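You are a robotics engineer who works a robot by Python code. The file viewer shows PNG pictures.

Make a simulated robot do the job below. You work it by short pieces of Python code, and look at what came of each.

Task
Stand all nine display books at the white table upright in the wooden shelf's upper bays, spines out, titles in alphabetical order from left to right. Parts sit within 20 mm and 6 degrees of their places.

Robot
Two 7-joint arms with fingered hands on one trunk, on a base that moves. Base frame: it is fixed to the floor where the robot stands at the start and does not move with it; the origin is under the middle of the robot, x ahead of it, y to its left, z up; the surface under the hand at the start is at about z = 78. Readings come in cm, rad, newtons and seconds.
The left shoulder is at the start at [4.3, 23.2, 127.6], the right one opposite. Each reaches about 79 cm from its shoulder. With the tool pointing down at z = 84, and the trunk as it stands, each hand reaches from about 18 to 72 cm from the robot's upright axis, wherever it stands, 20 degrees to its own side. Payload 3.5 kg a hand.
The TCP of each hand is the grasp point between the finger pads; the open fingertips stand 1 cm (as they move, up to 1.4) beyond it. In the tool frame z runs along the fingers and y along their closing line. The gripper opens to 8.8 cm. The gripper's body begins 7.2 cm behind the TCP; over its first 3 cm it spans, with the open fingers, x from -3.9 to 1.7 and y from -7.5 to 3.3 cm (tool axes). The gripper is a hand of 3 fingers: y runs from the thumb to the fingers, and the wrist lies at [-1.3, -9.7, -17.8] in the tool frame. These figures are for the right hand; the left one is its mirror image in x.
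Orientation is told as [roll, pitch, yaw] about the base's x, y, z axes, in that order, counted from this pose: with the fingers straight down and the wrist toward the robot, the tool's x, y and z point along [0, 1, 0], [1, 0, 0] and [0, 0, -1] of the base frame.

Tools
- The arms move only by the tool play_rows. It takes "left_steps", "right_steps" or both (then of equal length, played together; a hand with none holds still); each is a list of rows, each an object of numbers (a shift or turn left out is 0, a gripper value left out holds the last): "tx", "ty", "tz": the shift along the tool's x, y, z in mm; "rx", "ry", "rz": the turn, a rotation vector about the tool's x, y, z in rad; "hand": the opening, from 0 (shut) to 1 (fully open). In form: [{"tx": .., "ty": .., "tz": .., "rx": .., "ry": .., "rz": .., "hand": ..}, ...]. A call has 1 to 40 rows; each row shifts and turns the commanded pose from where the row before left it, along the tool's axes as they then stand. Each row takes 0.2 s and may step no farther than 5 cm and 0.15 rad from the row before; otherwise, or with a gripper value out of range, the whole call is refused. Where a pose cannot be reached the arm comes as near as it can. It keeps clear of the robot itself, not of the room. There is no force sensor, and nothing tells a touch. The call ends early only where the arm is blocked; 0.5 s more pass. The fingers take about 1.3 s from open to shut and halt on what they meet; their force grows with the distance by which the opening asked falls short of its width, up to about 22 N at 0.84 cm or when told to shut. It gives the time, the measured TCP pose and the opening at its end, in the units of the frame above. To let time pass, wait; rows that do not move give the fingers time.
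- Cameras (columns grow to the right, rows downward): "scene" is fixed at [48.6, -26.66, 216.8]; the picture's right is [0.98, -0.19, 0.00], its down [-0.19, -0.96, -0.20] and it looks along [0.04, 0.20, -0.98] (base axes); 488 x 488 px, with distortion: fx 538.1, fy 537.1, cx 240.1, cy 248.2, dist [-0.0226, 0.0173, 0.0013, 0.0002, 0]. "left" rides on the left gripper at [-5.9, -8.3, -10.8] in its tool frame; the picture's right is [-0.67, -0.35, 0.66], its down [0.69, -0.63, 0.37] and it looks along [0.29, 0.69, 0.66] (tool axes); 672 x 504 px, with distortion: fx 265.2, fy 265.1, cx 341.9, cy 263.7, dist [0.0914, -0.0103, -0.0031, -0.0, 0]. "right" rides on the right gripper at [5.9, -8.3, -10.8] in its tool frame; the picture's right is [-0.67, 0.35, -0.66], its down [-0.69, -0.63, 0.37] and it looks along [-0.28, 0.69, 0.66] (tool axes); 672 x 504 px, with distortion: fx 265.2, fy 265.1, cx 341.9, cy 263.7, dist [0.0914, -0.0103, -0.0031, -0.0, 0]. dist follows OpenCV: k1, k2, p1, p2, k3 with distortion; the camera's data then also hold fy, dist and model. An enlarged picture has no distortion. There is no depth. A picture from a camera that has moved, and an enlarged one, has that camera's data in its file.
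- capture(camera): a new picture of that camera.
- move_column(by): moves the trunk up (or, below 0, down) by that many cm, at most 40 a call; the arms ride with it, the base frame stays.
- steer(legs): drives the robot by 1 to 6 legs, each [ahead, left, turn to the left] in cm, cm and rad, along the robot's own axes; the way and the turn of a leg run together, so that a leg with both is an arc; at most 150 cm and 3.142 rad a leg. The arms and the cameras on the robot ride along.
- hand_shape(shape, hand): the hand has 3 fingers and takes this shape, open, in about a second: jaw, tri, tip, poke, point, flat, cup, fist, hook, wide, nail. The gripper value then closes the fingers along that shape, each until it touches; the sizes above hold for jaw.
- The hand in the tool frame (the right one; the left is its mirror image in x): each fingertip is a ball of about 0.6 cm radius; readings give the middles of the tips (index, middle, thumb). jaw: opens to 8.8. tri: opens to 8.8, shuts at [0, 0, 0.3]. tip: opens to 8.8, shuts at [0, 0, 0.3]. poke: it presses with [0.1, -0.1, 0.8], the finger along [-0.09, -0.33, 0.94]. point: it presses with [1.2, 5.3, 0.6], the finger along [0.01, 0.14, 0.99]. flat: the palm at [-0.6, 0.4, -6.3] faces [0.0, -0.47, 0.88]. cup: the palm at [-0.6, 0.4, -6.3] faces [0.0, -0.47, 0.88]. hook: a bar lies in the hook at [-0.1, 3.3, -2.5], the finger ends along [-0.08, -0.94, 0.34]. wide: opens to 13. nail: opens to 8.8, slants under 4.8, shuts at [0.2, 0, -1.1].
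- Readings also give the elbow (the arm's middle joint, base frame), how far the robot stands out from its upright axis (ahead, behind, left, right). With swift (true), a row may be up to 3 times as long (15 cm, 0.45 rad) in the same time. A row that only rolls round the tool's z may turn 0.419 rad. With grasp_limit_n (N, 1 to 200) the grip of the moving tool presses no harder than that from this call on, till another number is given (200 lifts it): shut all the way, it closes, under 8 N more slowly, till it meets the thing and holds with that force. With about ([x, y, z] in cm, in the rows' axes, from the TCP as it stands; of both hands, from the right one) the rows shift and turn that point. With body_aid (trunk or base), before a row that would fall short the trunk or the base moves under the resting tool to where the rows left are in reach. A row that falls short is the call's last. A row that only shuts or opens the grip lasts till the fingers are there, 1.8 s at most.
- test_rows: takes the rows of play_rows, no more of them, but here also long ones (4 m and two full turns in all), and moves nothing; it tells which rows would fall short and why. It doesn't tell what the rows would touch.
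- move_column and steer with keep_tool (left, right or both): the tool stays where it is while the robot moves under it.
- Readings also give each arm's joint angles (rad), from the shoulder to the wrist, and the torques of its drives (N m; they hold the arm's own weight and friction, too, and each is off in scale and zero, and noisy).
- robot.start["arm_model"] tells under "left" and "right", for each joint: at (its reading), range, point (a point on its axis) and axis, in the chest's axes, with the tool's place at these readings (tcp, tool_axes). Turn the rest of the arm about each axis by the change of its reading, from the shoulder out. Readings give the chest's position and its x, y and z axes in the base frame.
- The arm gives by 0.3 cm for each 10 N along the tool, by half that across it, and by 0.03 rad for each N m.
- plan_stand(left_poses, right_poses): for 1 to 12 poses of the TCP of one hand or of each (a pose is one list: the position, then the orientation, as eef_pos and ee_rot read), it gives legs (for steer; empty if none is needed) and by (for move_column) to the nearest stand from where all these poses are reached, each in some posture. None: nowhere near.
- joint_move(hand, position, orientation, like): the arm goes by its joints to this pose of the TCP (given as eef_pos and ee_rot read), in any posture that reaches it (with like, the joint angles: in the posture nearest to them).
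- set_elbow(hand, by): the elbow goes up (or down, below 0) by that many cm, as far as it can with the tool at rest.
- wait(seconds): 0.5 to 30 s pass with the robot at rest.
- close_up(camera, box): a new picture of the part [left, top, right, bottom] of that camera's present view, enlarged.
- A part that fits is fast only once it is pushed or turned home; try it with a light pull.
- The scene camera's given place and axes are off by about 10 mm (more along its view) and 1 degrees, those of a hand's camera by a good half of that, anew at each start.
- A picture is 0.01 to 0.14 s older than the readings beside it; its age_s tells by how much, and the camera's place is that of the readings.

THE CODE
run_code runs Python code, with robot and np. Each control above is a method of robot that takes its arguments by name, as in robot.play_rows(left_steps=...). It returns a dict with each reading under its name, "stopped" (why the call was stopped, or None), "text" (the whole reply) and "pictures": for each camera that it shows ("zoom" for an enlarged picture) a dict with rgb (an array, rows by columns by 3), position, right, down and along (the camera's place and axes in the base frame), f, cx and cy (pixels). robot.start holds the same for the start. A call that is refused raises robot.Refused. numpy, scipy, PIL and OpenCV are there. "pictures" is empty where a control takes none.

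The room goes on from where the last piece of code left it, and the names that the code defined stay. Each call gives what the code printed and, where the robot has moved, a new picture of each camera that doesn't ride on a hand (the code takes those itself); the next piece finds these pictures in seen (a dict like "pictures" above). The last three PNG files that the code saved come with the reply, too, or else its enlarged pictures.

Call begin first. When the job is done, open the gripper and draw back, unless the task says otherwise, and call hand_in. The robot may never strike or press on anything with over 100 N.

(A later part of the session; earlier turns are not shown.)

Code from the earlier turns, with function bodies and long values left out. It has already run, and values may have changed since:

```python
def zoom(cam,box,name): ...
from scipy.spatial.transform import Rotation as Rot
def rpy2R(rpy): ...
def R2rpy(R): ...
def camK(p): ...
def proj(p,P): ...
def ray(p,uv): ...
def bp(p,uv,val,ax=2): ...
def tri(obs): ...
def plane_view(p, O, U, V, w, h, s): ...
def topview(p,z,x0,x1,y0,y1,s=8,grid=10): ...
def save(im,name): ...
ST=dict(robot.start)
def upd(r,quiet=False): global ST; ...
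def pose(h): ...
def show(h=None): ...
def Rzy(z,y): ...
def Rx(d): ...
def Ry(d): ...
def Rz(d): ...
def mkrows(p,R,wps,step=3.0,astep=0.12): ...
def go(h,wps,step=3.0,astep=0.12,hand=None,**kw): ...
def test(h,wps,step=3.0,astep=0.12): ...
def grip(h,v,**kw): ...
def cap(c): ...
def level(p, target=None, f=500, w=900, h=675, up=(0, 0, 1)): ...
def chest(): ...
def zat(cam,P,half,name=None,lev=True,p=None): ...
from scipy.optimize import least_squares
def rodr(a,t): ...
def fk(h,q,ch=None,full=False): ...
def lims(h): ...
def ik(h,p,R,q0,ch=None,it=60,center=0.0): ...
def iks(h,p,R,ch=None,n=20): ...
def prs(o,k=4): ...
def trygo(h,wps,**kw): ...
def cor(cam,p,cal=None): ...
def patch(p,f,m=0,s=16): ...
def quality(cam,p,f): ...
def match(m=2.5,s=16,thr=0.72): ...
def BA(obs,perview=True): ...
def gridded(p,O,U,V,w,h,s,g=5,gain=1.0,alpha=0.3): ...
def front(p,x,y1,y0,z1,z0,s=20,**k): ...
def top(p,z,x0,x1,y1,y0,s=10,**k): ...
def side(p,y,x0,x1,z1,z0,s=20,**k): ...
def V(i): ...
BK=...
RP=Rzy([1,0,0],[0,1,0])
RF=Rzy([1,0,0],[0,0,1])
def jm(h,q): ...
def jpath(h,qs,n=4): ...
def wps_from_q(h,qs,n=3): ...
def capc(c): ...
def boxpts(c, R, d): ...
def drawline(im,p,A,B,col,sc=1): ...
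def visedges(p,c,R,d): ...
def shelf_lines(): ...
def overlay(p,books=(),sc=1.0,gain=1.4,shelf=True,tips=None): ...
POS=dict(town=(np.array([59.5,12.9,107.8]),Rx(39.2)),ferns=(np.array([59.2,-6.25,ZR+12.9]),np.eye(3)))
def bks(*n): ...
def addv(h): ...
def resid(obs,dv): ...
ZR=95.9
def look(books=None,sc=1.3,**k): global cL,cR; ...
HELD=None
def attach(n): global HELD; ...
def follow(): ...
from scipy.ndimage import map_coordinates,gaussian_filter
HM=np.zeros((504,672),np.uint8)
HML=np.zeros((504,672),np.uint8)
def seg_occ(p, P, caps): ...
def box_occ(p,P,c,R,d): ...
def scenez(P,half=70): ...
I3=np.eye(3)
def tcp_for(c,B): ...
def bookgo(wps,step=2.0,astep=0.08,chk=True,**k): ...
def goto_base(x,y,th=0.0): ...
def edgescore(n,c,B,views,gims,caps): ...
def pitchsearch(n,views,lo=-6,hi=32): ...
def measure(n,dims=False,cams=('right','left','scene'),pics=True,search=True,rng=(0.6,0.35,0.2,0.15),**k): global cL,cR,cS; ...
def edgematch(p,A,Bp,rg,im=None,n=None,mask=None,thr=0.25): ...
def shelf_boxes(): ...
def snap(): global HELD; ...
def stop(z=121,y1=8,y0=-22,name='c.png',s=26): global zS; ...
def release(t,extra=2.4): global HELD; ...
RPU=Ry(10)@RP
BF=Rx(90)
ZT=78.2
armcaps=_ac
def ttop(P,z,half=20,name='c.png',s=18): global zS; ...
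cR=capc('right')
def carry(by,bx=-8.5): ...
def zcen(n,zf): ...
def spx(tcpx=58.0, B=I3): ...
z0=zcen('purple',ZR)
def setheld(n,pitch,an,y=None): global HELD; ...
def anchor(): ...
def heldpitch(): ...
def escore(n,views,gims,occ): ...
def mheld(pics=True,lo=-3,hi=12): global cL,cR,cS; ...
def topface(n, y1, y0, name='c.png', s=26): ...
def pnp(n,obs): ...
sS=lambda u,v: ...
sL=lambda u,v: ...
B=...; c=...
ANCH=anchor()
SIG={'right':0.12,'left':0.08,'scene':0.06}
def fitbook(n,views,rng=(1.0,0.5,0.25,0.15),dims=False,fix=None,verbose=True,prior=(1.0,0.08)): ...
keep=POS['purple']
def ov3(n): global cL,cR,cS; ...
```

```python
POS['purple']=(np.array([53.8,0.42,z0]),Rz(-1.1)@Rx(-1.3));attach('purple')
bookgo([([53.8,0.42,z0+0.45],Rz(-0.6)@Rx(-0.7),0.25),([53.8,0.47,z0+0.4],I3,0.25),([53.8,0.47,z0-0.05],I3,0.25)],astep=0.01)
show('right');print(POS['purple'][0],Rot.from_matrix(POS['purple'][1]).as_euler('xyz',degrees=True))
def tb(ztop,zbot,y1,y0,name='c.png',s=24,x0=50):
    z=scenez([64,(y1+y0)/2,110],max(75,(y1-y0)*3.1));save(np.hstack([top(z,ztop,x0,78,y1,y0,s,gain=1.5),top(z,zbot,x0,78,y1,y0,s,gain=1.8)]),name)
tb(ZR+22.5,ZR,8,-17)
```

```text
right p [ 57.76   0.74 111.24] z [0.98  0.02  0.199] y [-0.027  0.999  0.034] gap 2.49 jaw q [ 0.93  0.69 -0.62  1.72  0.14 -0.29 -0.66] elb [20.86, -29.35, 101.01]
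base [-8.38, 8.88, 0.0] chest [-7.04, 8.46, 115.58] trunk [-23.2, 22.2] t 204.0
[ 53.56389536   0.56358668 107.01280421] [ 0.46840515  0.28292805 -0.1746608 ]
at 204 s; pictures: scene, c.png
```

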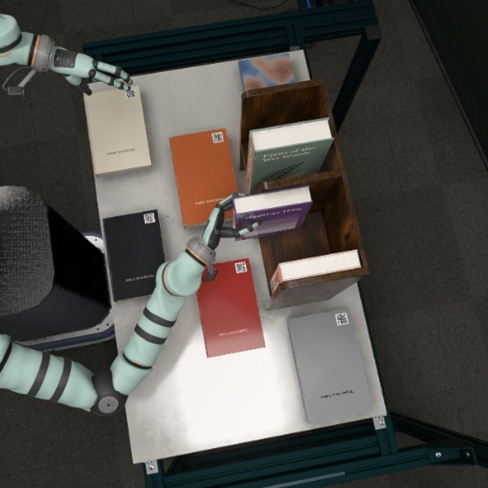

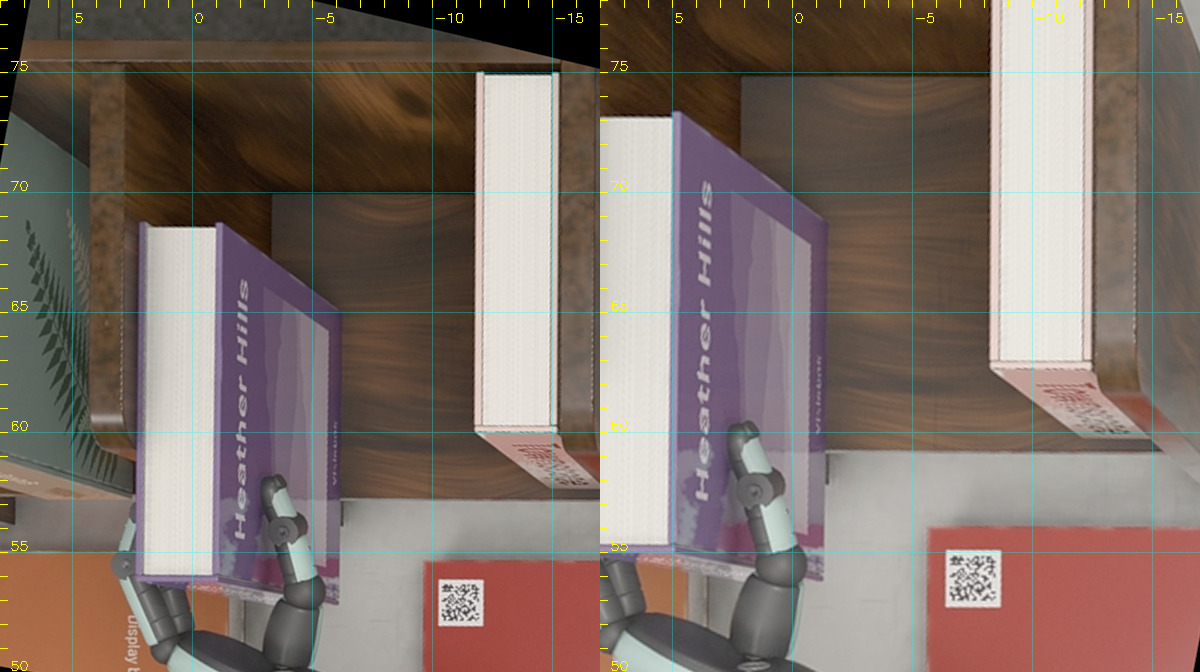

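```python
def pushin(n,y,zfl,xs,x0=53.7):
    p,R=pose('right')
    go('right',[([x0-2.6,p[1],p[2]],R)],step=1.5)
    go('right',[([x0-3,y,zfl+5],RPU)],step=2.5,hand=0.0)
    grip('right',0.0)
    go('right',[([x0-1.6,y,zfl+5],RPU,1.0)])
    go('right',[([xs-1.1-0.6,y,zfl+5],RPU,0.6)])
    go('right',[([xs-1.1,y,zfl+5],RPU,0.3)])
    print('pushed to',ST['right_eef_pos'])
    go('right',[([51,y,zfl+6],RPU,2.5)])
    POS[n]=(np.array([xs,y,zfl+BK[n][2]/2]),I3)
release(3.35)
pushin('purple',0.5,ZR,59.65)
tb(ZR+22.5,ZR,8,-17);look(bks('purple','town','ferns'))
```

```text
pushed to [58.45, 0.66, 100.87]
at 216 s; pictures: scene, c.png, a.png, b.png
```

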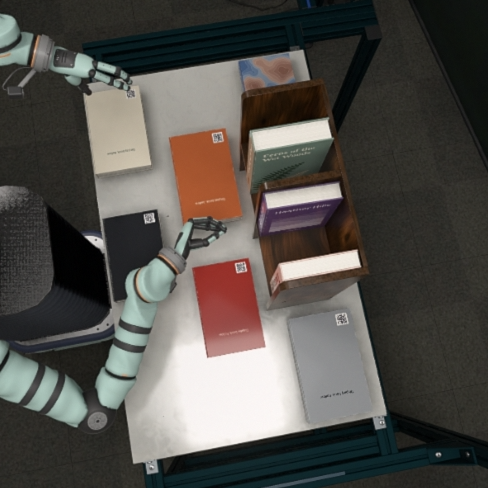

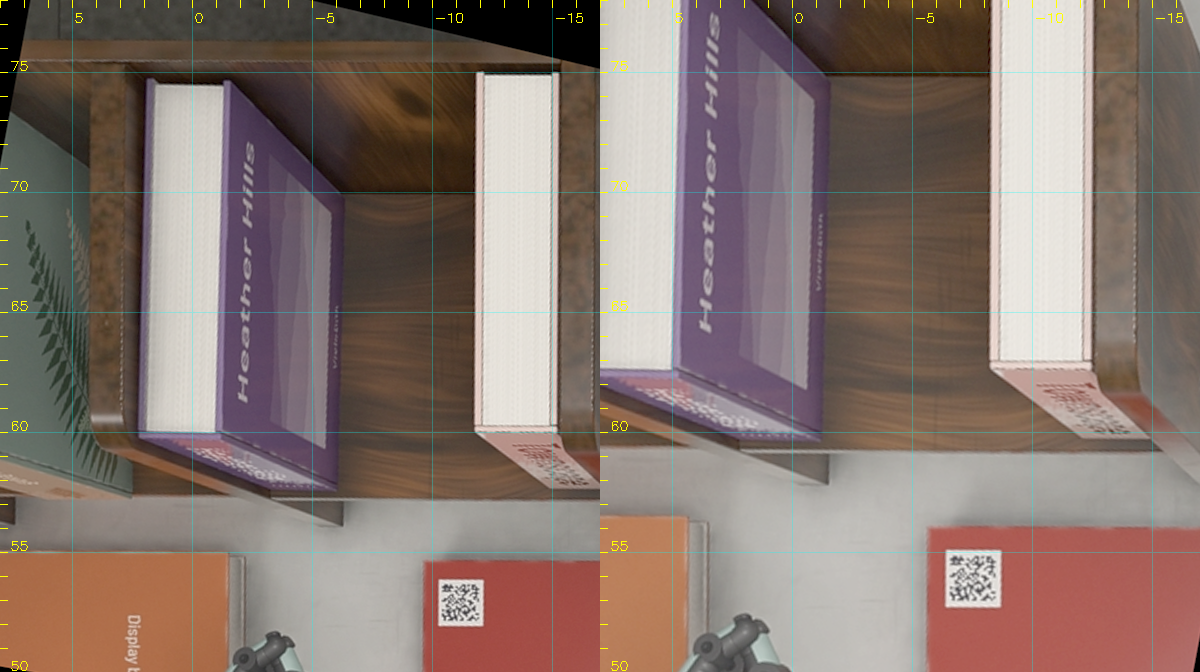

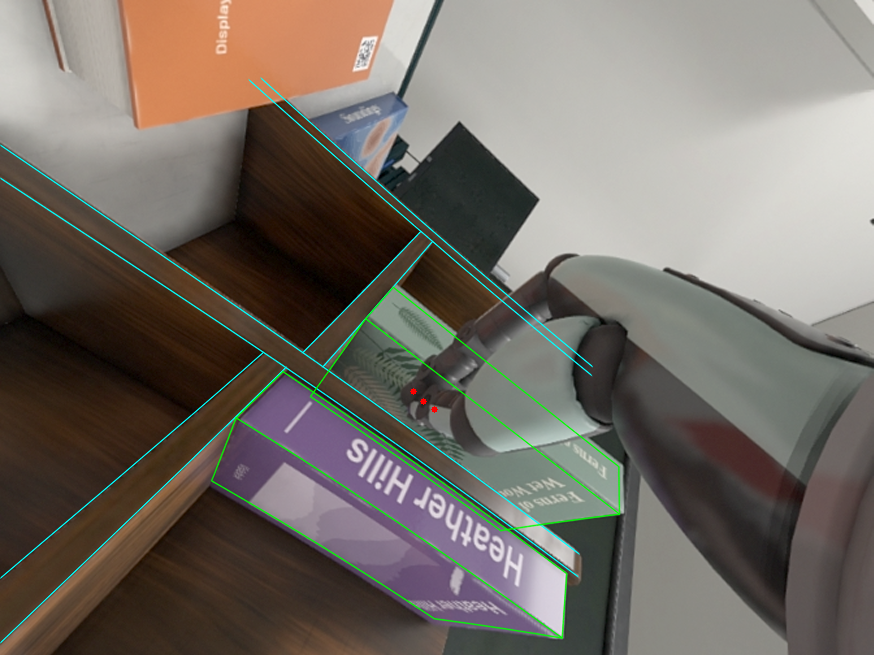

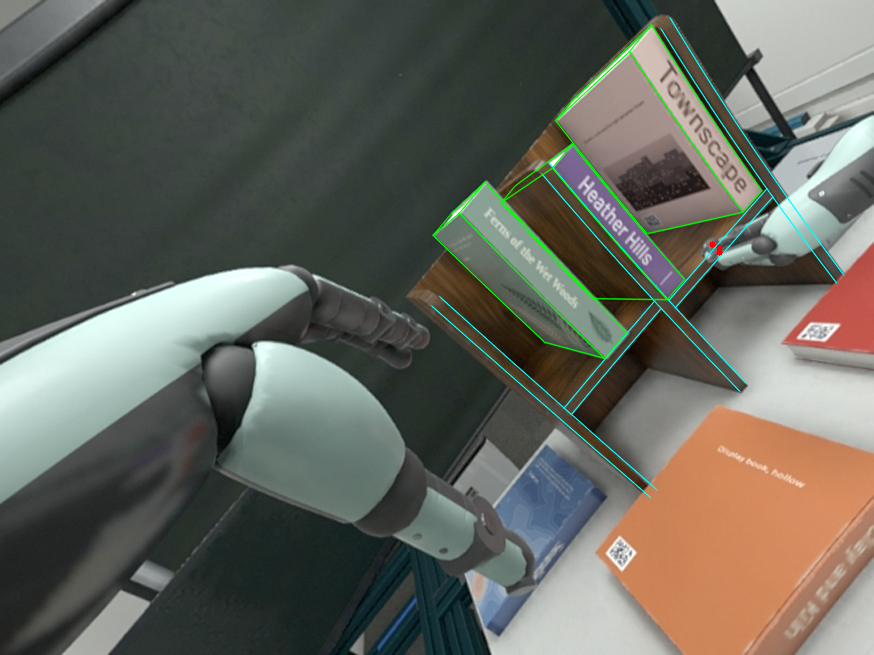

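```python
print('label',tri([(V(4),(152,443)),(V(6),(203,448))]))
print('case foot',bp(V(4),(345,448),0),bp(V(6),(364,453),0))
print('monitor corners',tri([(V(4),(202,183)),(V(8),(1,1))])[0] if False else '',tri([(V(4),(303,30)),(V(6),(340,76))]),tri([(V(4),(385,133)),(V(6),(407,160))]))
print('table foot',bp(V(4),(530,445),0))
def hookpose(x,y,z,pitch=85): return ([x,y,z],Rz(-2.6)@Ry(pitch)@RP)
def to_hook(n,bx,by,gap=2.6):
    c,B=POS[n];xf=c[0]+BK[n][0]
    p,R=pose('right');b=ST['robot x, y, heading']
    assert trygo('right',[([45,p[1]-3,104],RPU,3),([b[0]+53,b[1]-21,98],Ry(50)@RP,3)],hand=1.0)
    goto_base(bx,by)
    assert trygo('right',[hookpose(xf+gap,c[1],86)+(2.5,)])
    assert trygo('right',[hookpose(xf+gap,c[1],79.9)+(1.0,)])
    show('right')
to_hook('black',-20,23)
trygo('right',[hookpose(31.5,3.2,79.9)+(0.7,)])
ttop([24,3],ZT+3.05,16,s=22)
```

```text
label (array([  5.2 , 146.97,  83.61]), [0.25, 0.25])
case foot [[ 14.44245001 148.10998405   0.        ]] [[ 14.66259646 149.36459805   0.        ]]
monitor corners  (array([115.69,  72.49, 115.1 ]), [0.12, 0.12]) (array([121.48,  74.62,  71.3 ]), [0.05, 0.05])
table foot [[22.83543927 67.42514294  0.        ]]
right p [38.32  3.17 80.01] z [ 0.09  -0.012 -0.996] y [ 0.05   0.999 -0.008] gap 8.32 jaw q [ 1.08  0.78 -1.02  1.04  2.2  -1.22 -1.  ] elb [11.01, -15.75, 104.9]
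base [-20.53, 22.54, -0.002] chest [-18.68, 22.55, 115.61] trunk [-23.3, 22.2] t 223.4
at 226 s; pictures: scene, c.png
```

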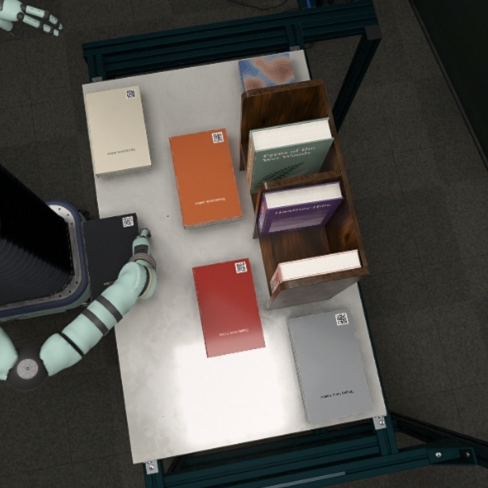

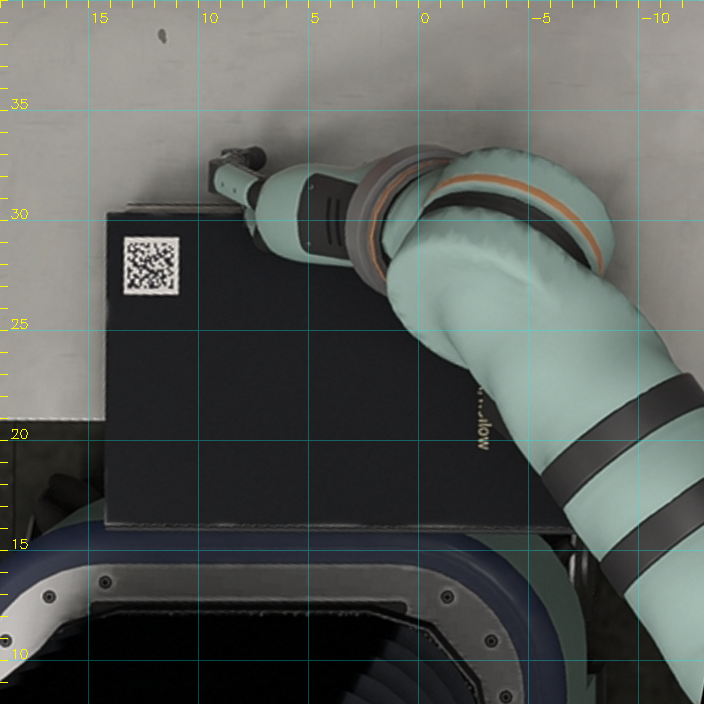

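```python
def to_pick(n,xs,yc,up=4.1):
    p,R=pose('right')
    go('right',[(p+[0.8,0,0],R,0.8),(p+[1.2,0,8],R,2.0)])
    POS[n]=(np.array([xs,yc,ZT+BK[n][1]/2]),BF)
    goto_base(-36.4,yc+19.5)
    y=yc-up
    assert trygo('right',[([12,y+2,95],Ry(30)@RP),([12,y+1,92],Rx(45)@RP),([8,y,88],RF)],step=3,hand=0.8)
    upd(robot.move_column(by=float(-15.3-ST['trunk travel left (down, up)'][0])*-1))
    assert trygo('right',[([9.5,y,ZT+BK[n][1]/2-0.1],RF)],step=2)
    show('right')
    global cR
    cR=capc('right');a=front(cR,xs,yc+16,yc-16,84,74,22);b=ttop([22,yc],ZT+BK[n][1],16,name=None,s=22)
    save(np.vstack([a,b[110:]]),'c.png')
trygo('right',[hookpose(30.15,3.2,79.9)+(0.5,)])
BK['black']=[14.4,3.07,21.9]
to_pick('black',14.5,3.3)
```

```text
right p [ 9.57 -0.86 79.39] z [ 1.    -0.006  0.007] y [-0.007  0.     1.   ] gap 7.11 jaw q [-0.11  0.2  -0.18  1.78  0.08  0.99 -0.52] elb [-35.32, -6.84, 77.75]
base [-35.61, 22.71, 0.002] chest [-31.53, 22.87, 107.11] trunk [-15.3, 30.1] t 238.4
at 238 s; pictures: scene, c.png
```

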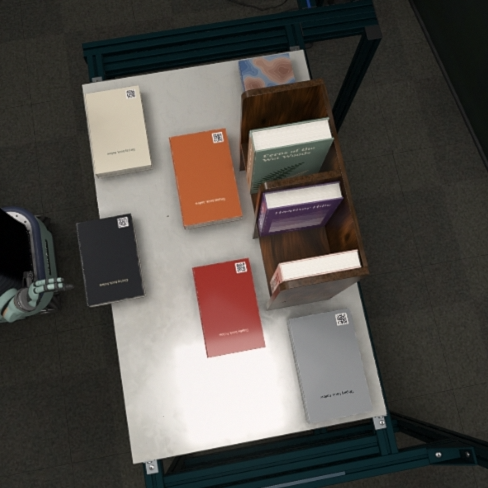

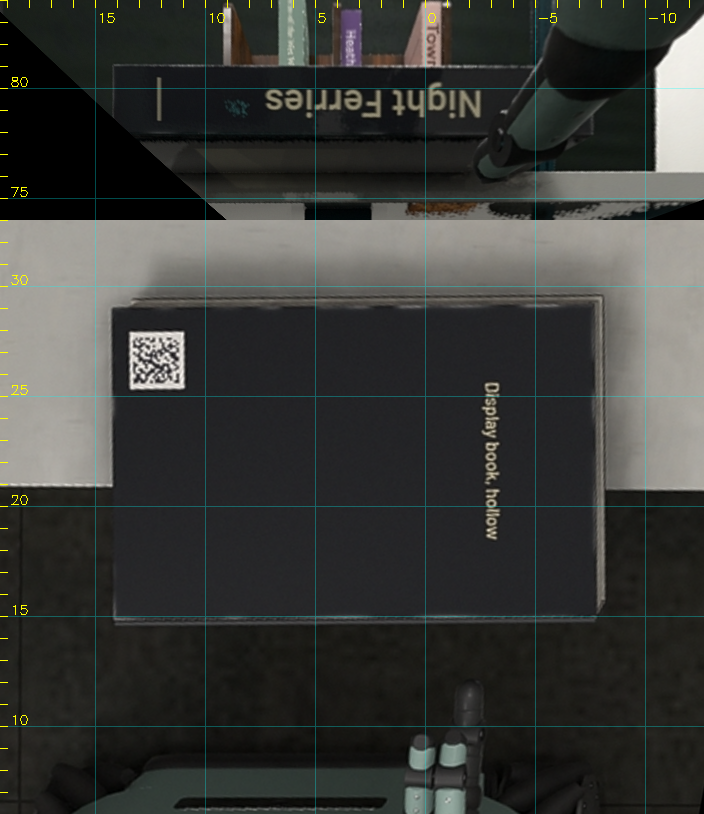

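```python
def pick(n,xs,yc,yaw=0,up=4.1,tx=None):
    global ANCH
    t=BK[n][1];POS[n]=(np.array([xs,yc,ZT+t/2]),Rz(yaw)@BF);y=yc-up;z=ZT+t/2-0.12;R_=Rz(yaw)@RF
    assert trygo('right',[([13,y,z],R_,1.5),([tx or min(xs+4.25,18.8),y,z],R_,0.9)])
    grip('right',0.0);print(ST['right_finger_gap'],ST['right_fingertips'],ST['right_eef_pos'])
    attach(n);snap();ANCH=anchor()
    p,R=pose('right')
    go('right',[(p+[-0.3,0,1.5],R,0.5),(p+[-1,0,6],R,1.2)])
    measure(n,search=False,rng=(0.6,0.4,0.2),pics=False,prior=(0.3,0.03));print(ST['right_finger_gap'],ST['right_fingertips'],'anchor',ANCH,anchor());snap()
def upright(y,z=114.5):
    assert trygo('right',[([44.5,y-3,z],Rx(45)@RP,1.5),([45,y,z],RP,1.5)],astep=0.07)
    follow();snap()
def mheld(pics=True,lo=-3,hi=14):
    global cR,cL,cS
    n=HELD[0];follow();c,B=POS[n];cR=capc('right');cL=capc('left');cS=scenez(c+B@[7,0,0],85)
    vs=[('right',cR),('left',cL),('scene',cS)];g=[gaussian_filter(np.sqrt(v['rgb'].astype(float)+3),(1.5,1.5,0)) for _,v in vs]
    occ=shelf_boxes()+[(POS[k][0],POS[k][1],BK[k]) for k in POS if k!=n and POS[k][0][2]>90]
    a0=heldpitch();res=[]
    for a in np.arange(a0+lo,a0+hi,1.0):
        for dd in (-0.15,0.15):
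            for dh in (0,0.25):
                setheld(n,a,ANCH+[dd,dh]);res.append((escore(n,vs,g,occ),a,dd,dh))
    res.sort(reverse=True);b=res[0];out=[]
    for da in (-1.5,0,1.5):
        setheld(n,b[1]+da,ANCH+[0,0.1]);fitbook(n,vs,rng=(0.45,0.3,0.2),prior=(0.15,np.array([.003,.03,.003])),verbose=False);out.append((escore(n,vs,g,occ),POS[n]))
    print('search',round(b[1],1),[(round(o[0]),Rot.from_matrix(o[1][1]).as_euler('xyz',degrees=True).round(1).tolist()) for o in out])
    POS[n]=max(out,key=lambda o:o[0])[1];attach(n)
    c,B=POS[n];C=boxpts(c,B,BK[n])
    print(n,'c',c.round(2),'rpy',Rot.from_matrix(B).as_euler('xyz',degrees=True).round(2),'in-hand pitch %.1f'%heldpitch(),'anchor',anchor().round(2),'y %.2f'%HELD[1][1],'low z near %.2f far %.2f'%(C[0,2],C[4,2]),'top z near %.2f far %.2f'%(C[1,2],C[5,2]))
    if pics:
        save(overlay(cR,bks(n),1.0,shelf=False),'a.png');save(np.hstack([overlay(cL,bks(n),1.3,shelf=False)[:634,250:],overlay(cS,bks(n),1.3,shelf=False)[:634]]),'b.png')
pick('black',14.7,3.25,0.4)
carry(6)
upright(-4.3)
mheld()
```

```text
2.32 [[0.25, 1.85, 0.4], [-1.08, 1.86, 0.23], [-0.06, -2.06, 0.27]] [18.86, -0.71, 79.71]
black c [13.7   3.28 85.09] rpy deg [89.4  -0.48 -1.64] d [14.4   3.07 21.9 ] shift [-0.07  0.17 -0.32] [-0.5 -0.9 -1.9] n [57, 50, 109] inl 0.97
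 in hand: spine centre [ 4.19 -0.5  -4.17] pitch -2.3
2.2 [[0.27, 1.61, 0.33], [-0.99, 1.67, 0.29], [-0.08, -2.15, 0.23]] anchor [4.13229233 3.98892164] [4.33961489 4.01678254]
right p [ 16.79   1.67 113.82] z [ 1.    -0.001  0.   ] y [-0. -0.  1.] gap 2.06 jaw q [ 0.29 -0.06  0.06  2.22  0.11 -0.17 -0.09] elb [-23.18, 0.97, 85.88]
base [-35.61, 22.71, 0.002] chest [-34.59, 22.79, 115.57] trunk [-23.2, 22.2] t 249.0
right p [ 44.25 -14.92 113.83] z [ 1.    -0.004 -0.002] y [0.002 0.001 1.   ] gap 2.05 jaw q [ 0.29 -0.06  0.06  2.23  0.11 -0.18 -0.09] elb [4.3, -15.87, 85.84]
base [-8.28, 6.37, 0.0] chest [-7.34, 6.32, 115.62] trunk [-23.3, 22.2] t 251.6
search 4.7 [(269, [0.2, 4.8, -0.8]), (274, [0.2, 5.0, -1.0]), (273, [0.1, 5.2, -1.0])]
black c [ 40.46  -4.48 110.89] rpy [ 0.17  5.04 -0.96] in-hand pitch 4.9 anchor [4.01 3.98] y -0.32 low z near 99.98 far 98.71 top z near 121.79 far 120.53
at 257 s; pictures: scene, a.png, b.png
```

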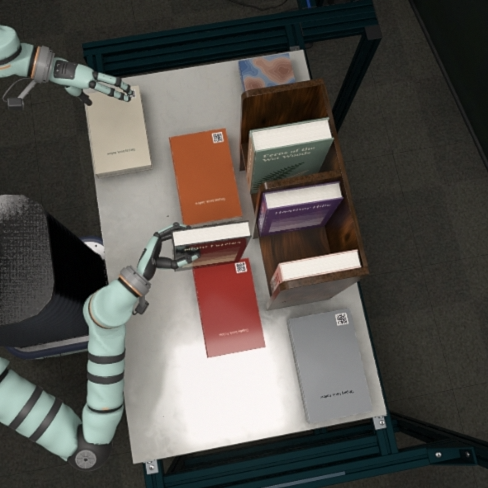

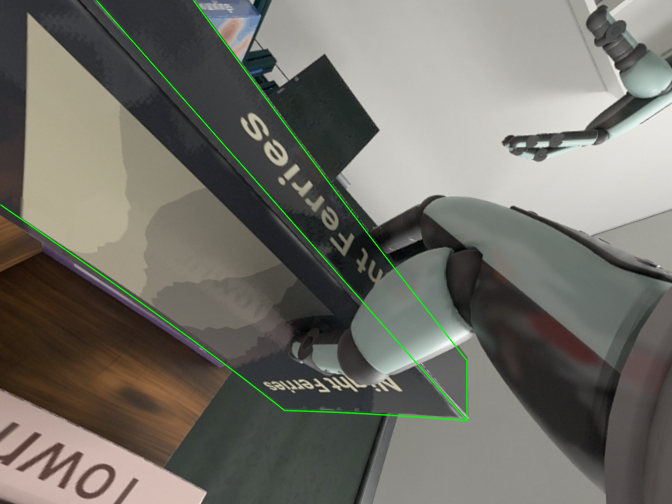

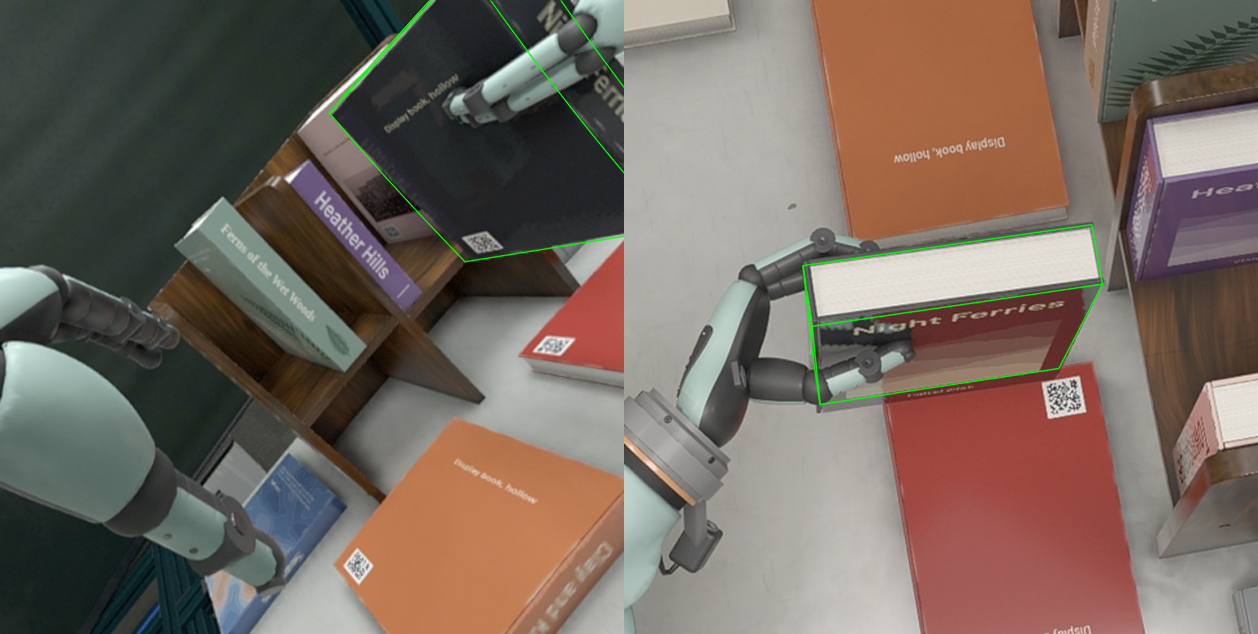

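```python
c,B=POS['black'];T=c+B@[7,0,BK['black'][2]/2];Q=Rx(-1.2);POS['black']=(T+Q@(c-T),Q@B);attach('black')
z0=zcen('black',ZR)
bookgo([([41,-4.2,z0+3.0],Ry(3),1.0),([spx(57.5,Ry(3)),-4.2,z0+2.6],Ry(3),1.2)],astep=0.04)
bookgo([([spx(58.1),-3.3,z0+0.9],I3,0.5)],astep=0.025)
ov3('black');show('right');print(POS['black'][0],Rot.from_matrix(POS['black'][1]).as_euler('xyz',degrees=True))
tb(ZR+21.9+0.8,ZR+0.8,8,-17)
```

```text
right p [ 57.96  -2.9  111.71] z [0.996 0.011 0.087] y [-0.013  1.     0.021] gap 2.05 jaw q [ 1.    0.78 -0.67  1.74  0.35 -0.39 -0.64] elb [21.05, -33.2, 104.04]
base [-8.3, 6.38, 0.0] chest [-7.29, 6.26, 115.58] trunk [-23.3, 22.2] t 261.7
[ 53.95417081  -3.4052969  107.7159875 ] [ 0.14034398 -0.05644428 -0.21165169]
at 262 s; pictures: scene, a.png, b.png, c.png
```

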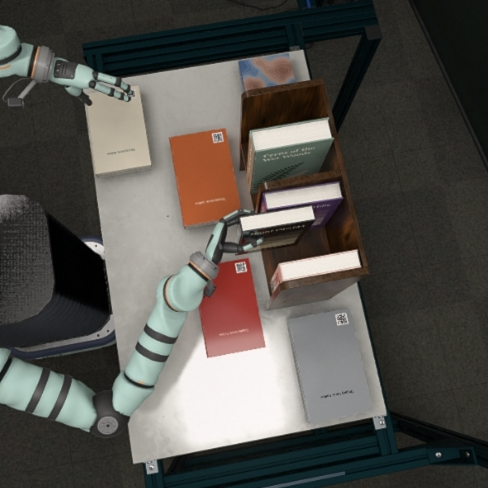

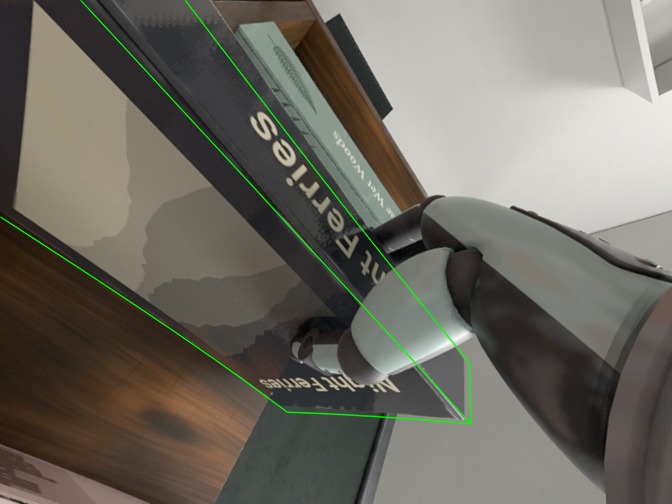

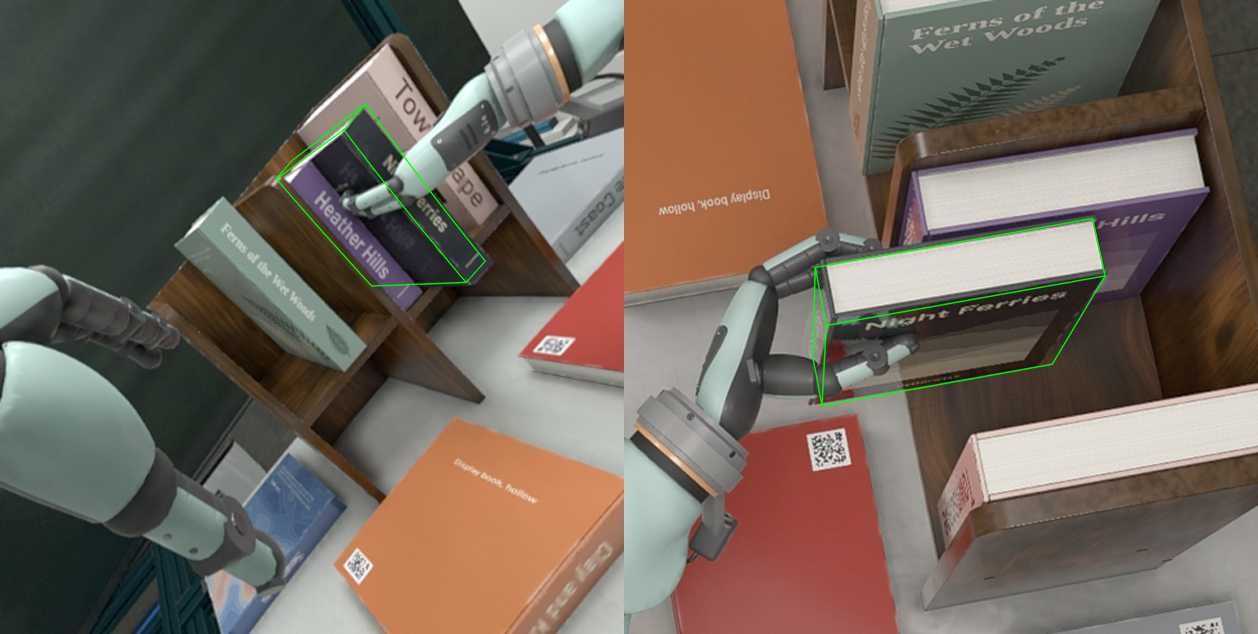

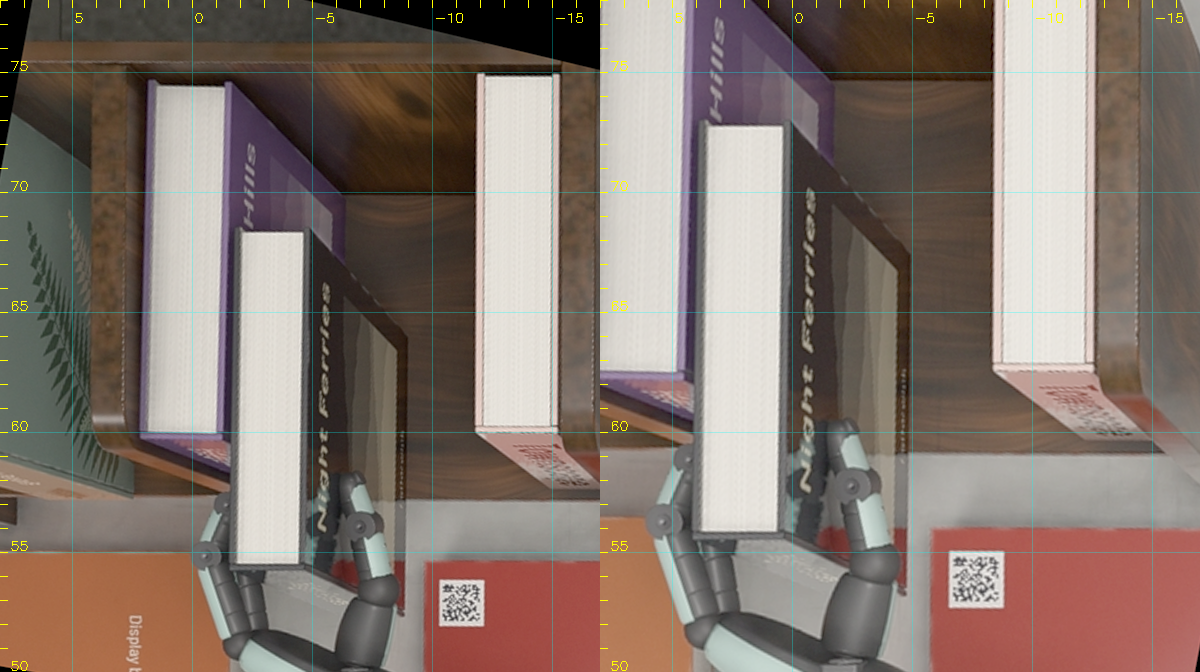

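```python
def repitch(deg,dy=0,roll=0,yaw=0):
    # correct the held book's pose estimate: turn about the pinch
    n=HELD[0];follow();p,R=pose('right');c,B=POS[n];Q=Rz(yaw)@Rx(roll)@Ry(deg)
    POS[n]=(p+Q@(c-p)+[0,dy,0],Q@B);attach(n);c,B=POS[n];print('est',c.round(2),Rot.from_matrix(B).as_euler('xyz',degrees=True).round(2))
repitch(2.6,dy=0.22)
bookgo([([spx(58.1),-3.0,z0+0.5],I3,0.3),([spx(58.1),-2.95,z0-0.05],I3,0.25)],astep=0.015)
ov3('black');show('right');print(POS['black'][0],Rot.from_matrix(POS['black'][1]).as_euler('xyz',degrees=True))
tb(ZR+21.9,ZR,8,-17)
```

```text
est [ 53.78  -3.19 107.9 ] [ 0.13  2.54 -0.21]
right p [ 57.99  -2.57 111.05] z [0.991 0.012 0.132] y [-0.015  1.     0.025] gap 2.06 jaw q [ 0.96  0.74 -0.65  1.72  0.27 -0.34 -0.67] elb [20.87, -32.45, 102.49]
base [-8.3, 6.38, 0.0] chest [-7.48, 6.2, 115.59] trunk [-23.3, 22.2] t 263.1
[ 53.98266448  -2.84115358 107.05651338] [ 0.40464813 -0.02972878 -0.15056484]
at 263 s; pictures: scene, a.png, b.png, c.png
```

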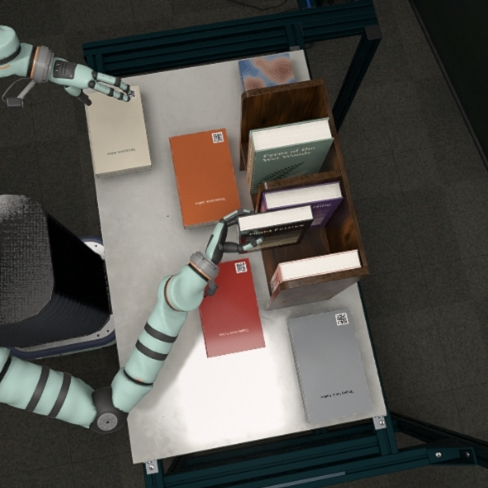

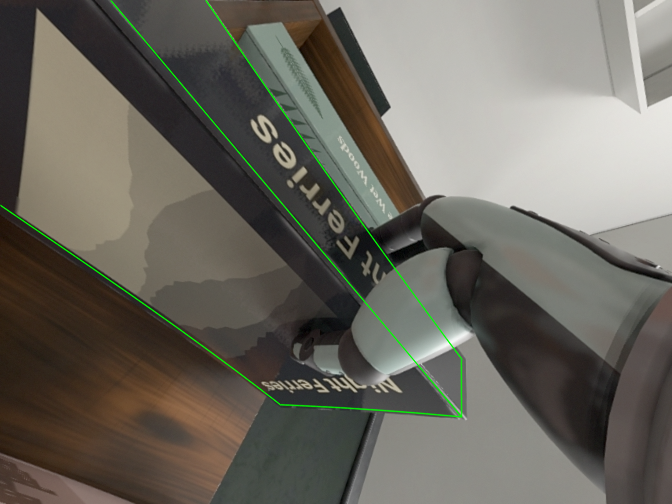

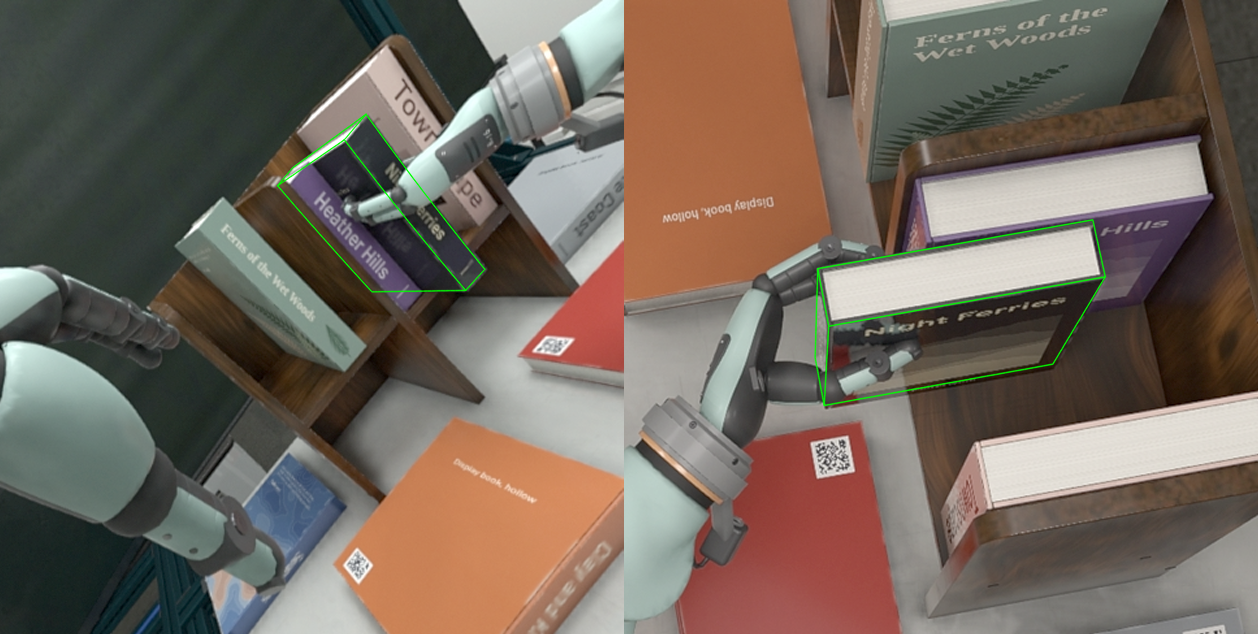

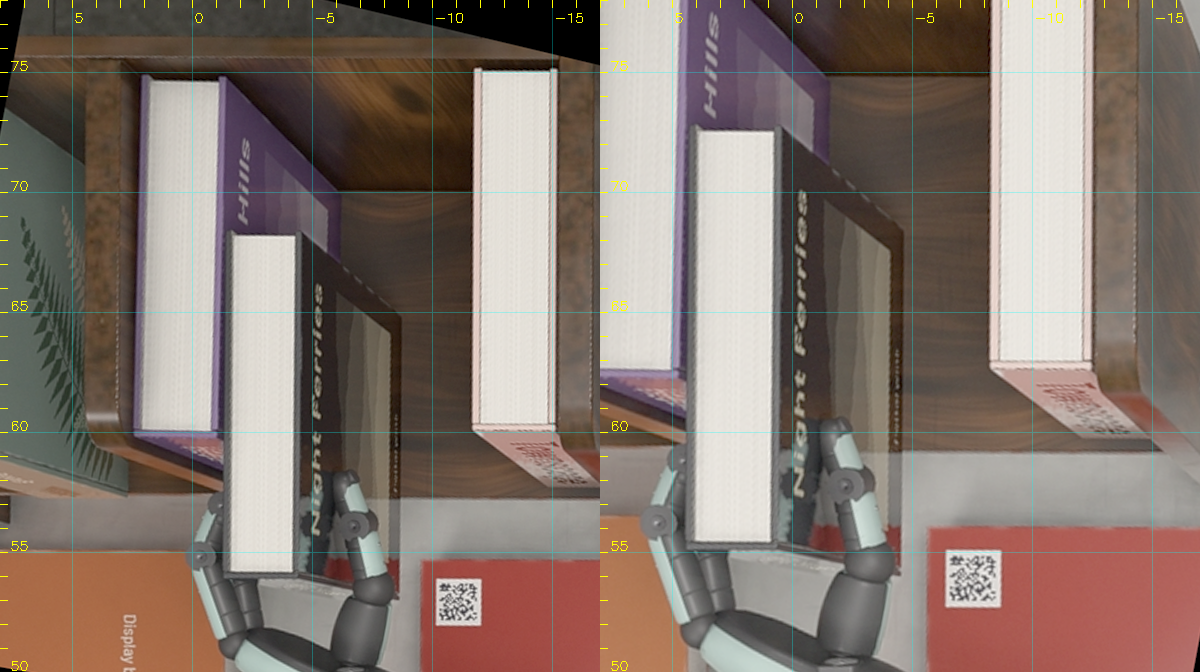

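```python
p,R=pose('right');go('right',[(p+[0,0,-0.15],R,0.3)]);print(ST['right_eef_pos'])
release(3.07)
pushin('black',-3.3,ZR,59.75,x0=53.9)
POS['black']=(np.array([59.75,-2.9,z0]),I3)
tb(ZR+21.9,ZR,8,-17)
```

```text
[58.08, -2.53, 111.01]
pushed to [58.67, -3.31, 100.9]
at 275 s; pictures: scene, c.png
```

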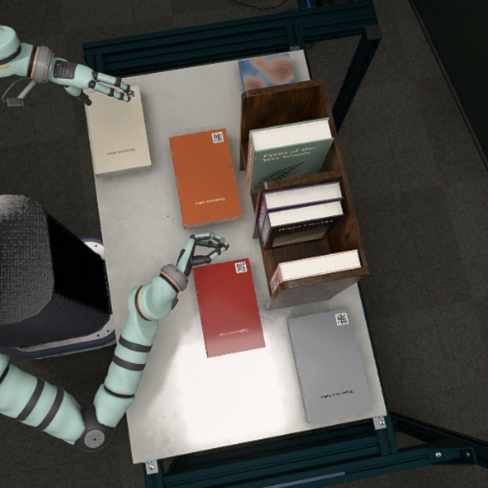

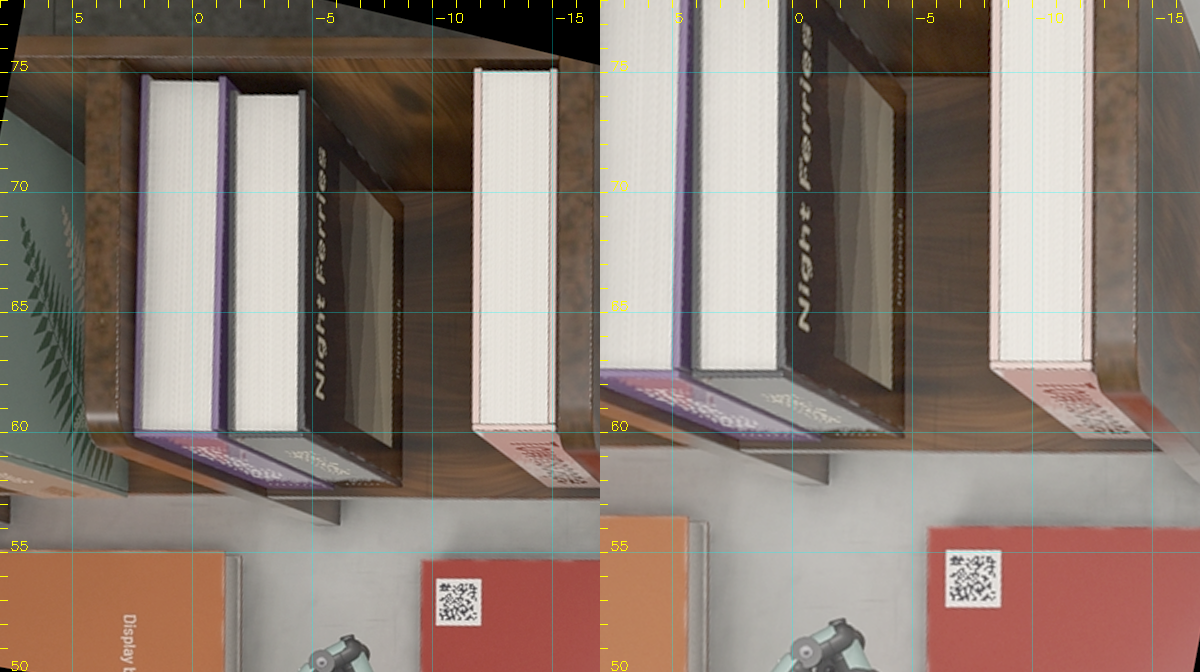

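```python
to_hook('cream',-20,58)
trygo('right',[hookpose(31.5,38.1,79.9)+(0.7,)])
ttop([24,38],ZT+3.45,16,s=22)
```

```text
right p [38.92 38.18 79.89] z [ 0.087  0.    -0.996] y [0.045 0.999 0.004] gap 8.69 jaw q [ 1.11  0.74 -1.02  0.96  2.25 -1.25 -1.05] elb [11.35, 20.17, 105.21]
base [-20.09, 57.62, 0.001] chest [-19.08, 57.56, 115.69] trunk [-23.3, 22.2] t 284.2
at 287 s; pictures: scene, c.png
```

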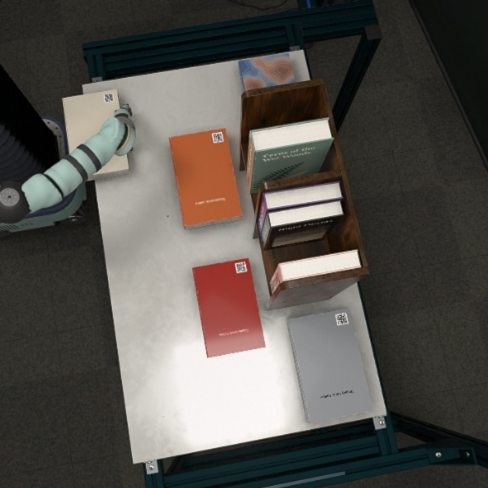

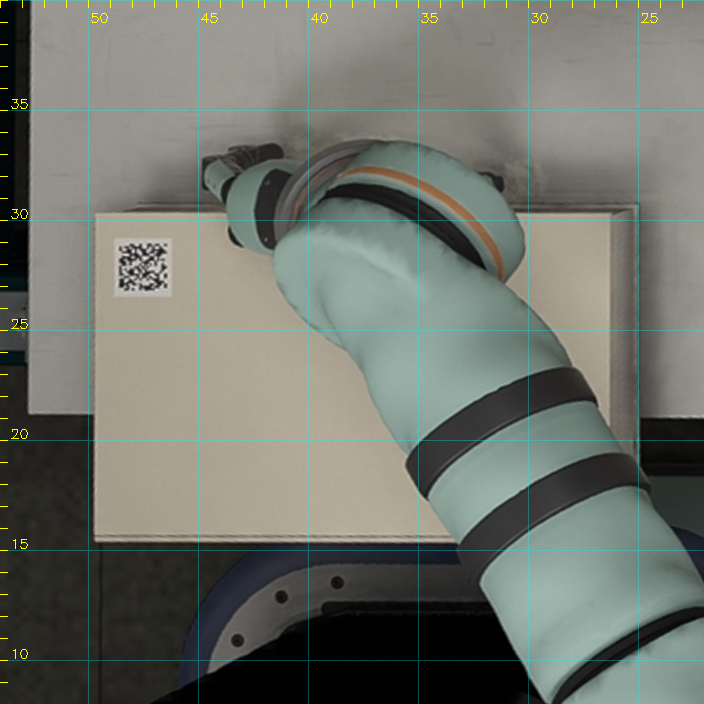

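```python
trygo('right',[hookpose(30.65,38.1,79.9)+(0.5,)])
BK['cream']=[15.0,3.47,23.45]
to_pick('cream',14.5,38.0)
```

```text
right p [ 9.72 33.81 79.59] z [ 1.    -0.    -0.005] y [0.005 0.    1.   ] gap 7.29 jaw q [-0.09  0.21 -0.18  1.77  0.1   0.95 -0.51] elb [-35.74, 28.15, 77.22]
base [-36.45, 57.87, 0.005] chest [-32.36, 57.59, 106.94] trunk [-15.3, 30.2] t 299.2
at 299 s; pictures: scene, c.png
```

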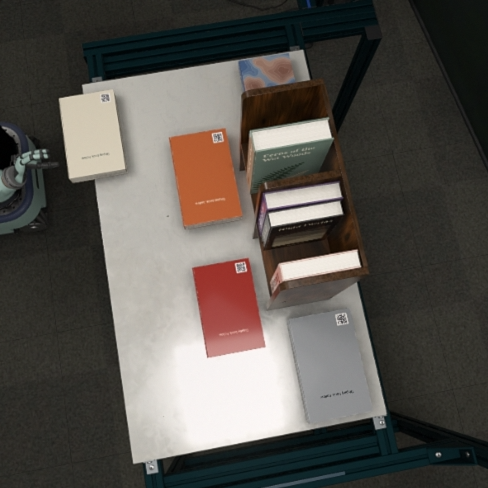

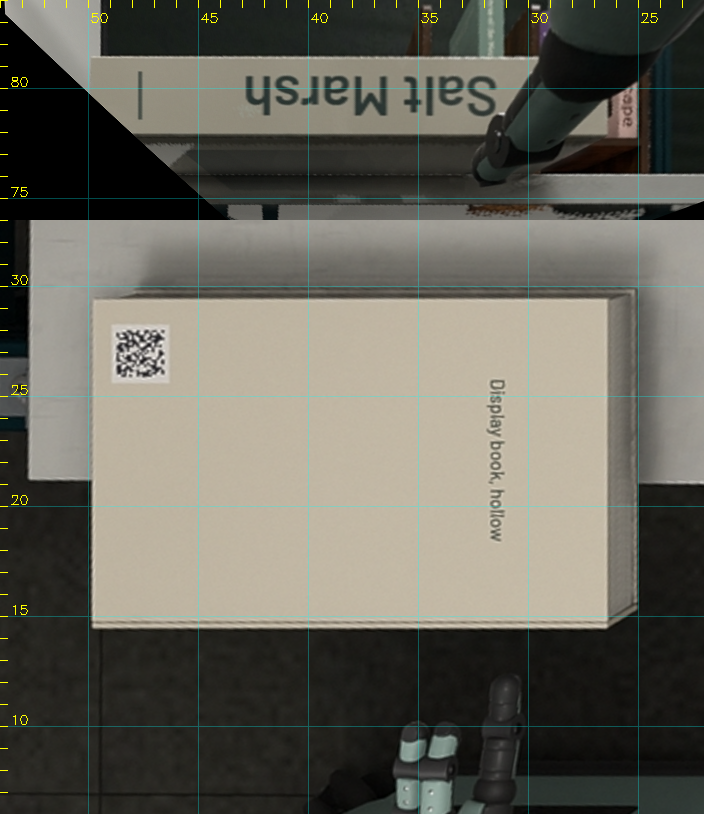

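```python
BK['cream']=[15.0,3.5,23.45]
pick('cream',14.45,38.1,0)
carry(3)
upright(-8.0)
mheld()
```

```text
2.9 [[0.38, 2.02, 0.32], [-1.0, 2.17, 0.29], [-0.03, -2.24, 0.16]] [18.51, 34.02, 79.81]
cream c [13.52 38.07 85.42] rpy deg [87.6   0.4   0.21] d [15.    3.5  23.45] shift [-0.15 -0.06 -0.22] [-2.3  0.6  0.1] n [69, 61, 111] inl 0.97
 in hand: spine centre [ 4.02 -0.37 -4.22] pitch 0.2
2.72 [[0.39, 1.8, 0.29], [-0.86, 1.94, 0.33], [-0.05, -2.41, 0.2]] anchor [4.05960759 4.07958389] [4.19694402 4.04578223]
right p [ 16.08  36.96 113.87] z [ 1.     0.    -0.002] y [ 0.002 -0.001  1.   ] gap 2.65 jaw q [ 0.3  -0.07  0.06  2.22  0.11 -0.18 -0.1 ] elb [-23.54, 35.81, 85.81]
base [-36.46, 57.87, 0.005] chest [-35.43, 57.56, 115.62] trunk [-23.2, 22.3] t 309.6
right p [ 43.72 -18.14 113.82] z [ 1.    -0.001 -0.001] y [ 0.001 -0.001  1.   ] gap 2.66 jaw q [ 0.3  -0.07  0.06  2.23  0.11 -0.18 -0.1 ] elb [3.52, -18.93, 85.6]
base [-8.96, 2.7, -0.001] chest [-7.64, 2.72, 115.46] trunk [-23.2, 22.3] t 313.5
search 5.2 [(345, [0.2, 6.8, -0.5]), (347, [0.2, 7.0, -0.6]), (346, [0.2, 7.1, -0.7])]
cream c [ 40.25  -8.26 111.03] rpy [ 0.21  6.98 -0.62] in-hand pitch 6.9 anchor [4.05 4.22] y -0.27 low z near 99.39 far 97.56 top z near 122.66 far 120.84
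at 320 s; pictures: scene, a.png, b.png
```

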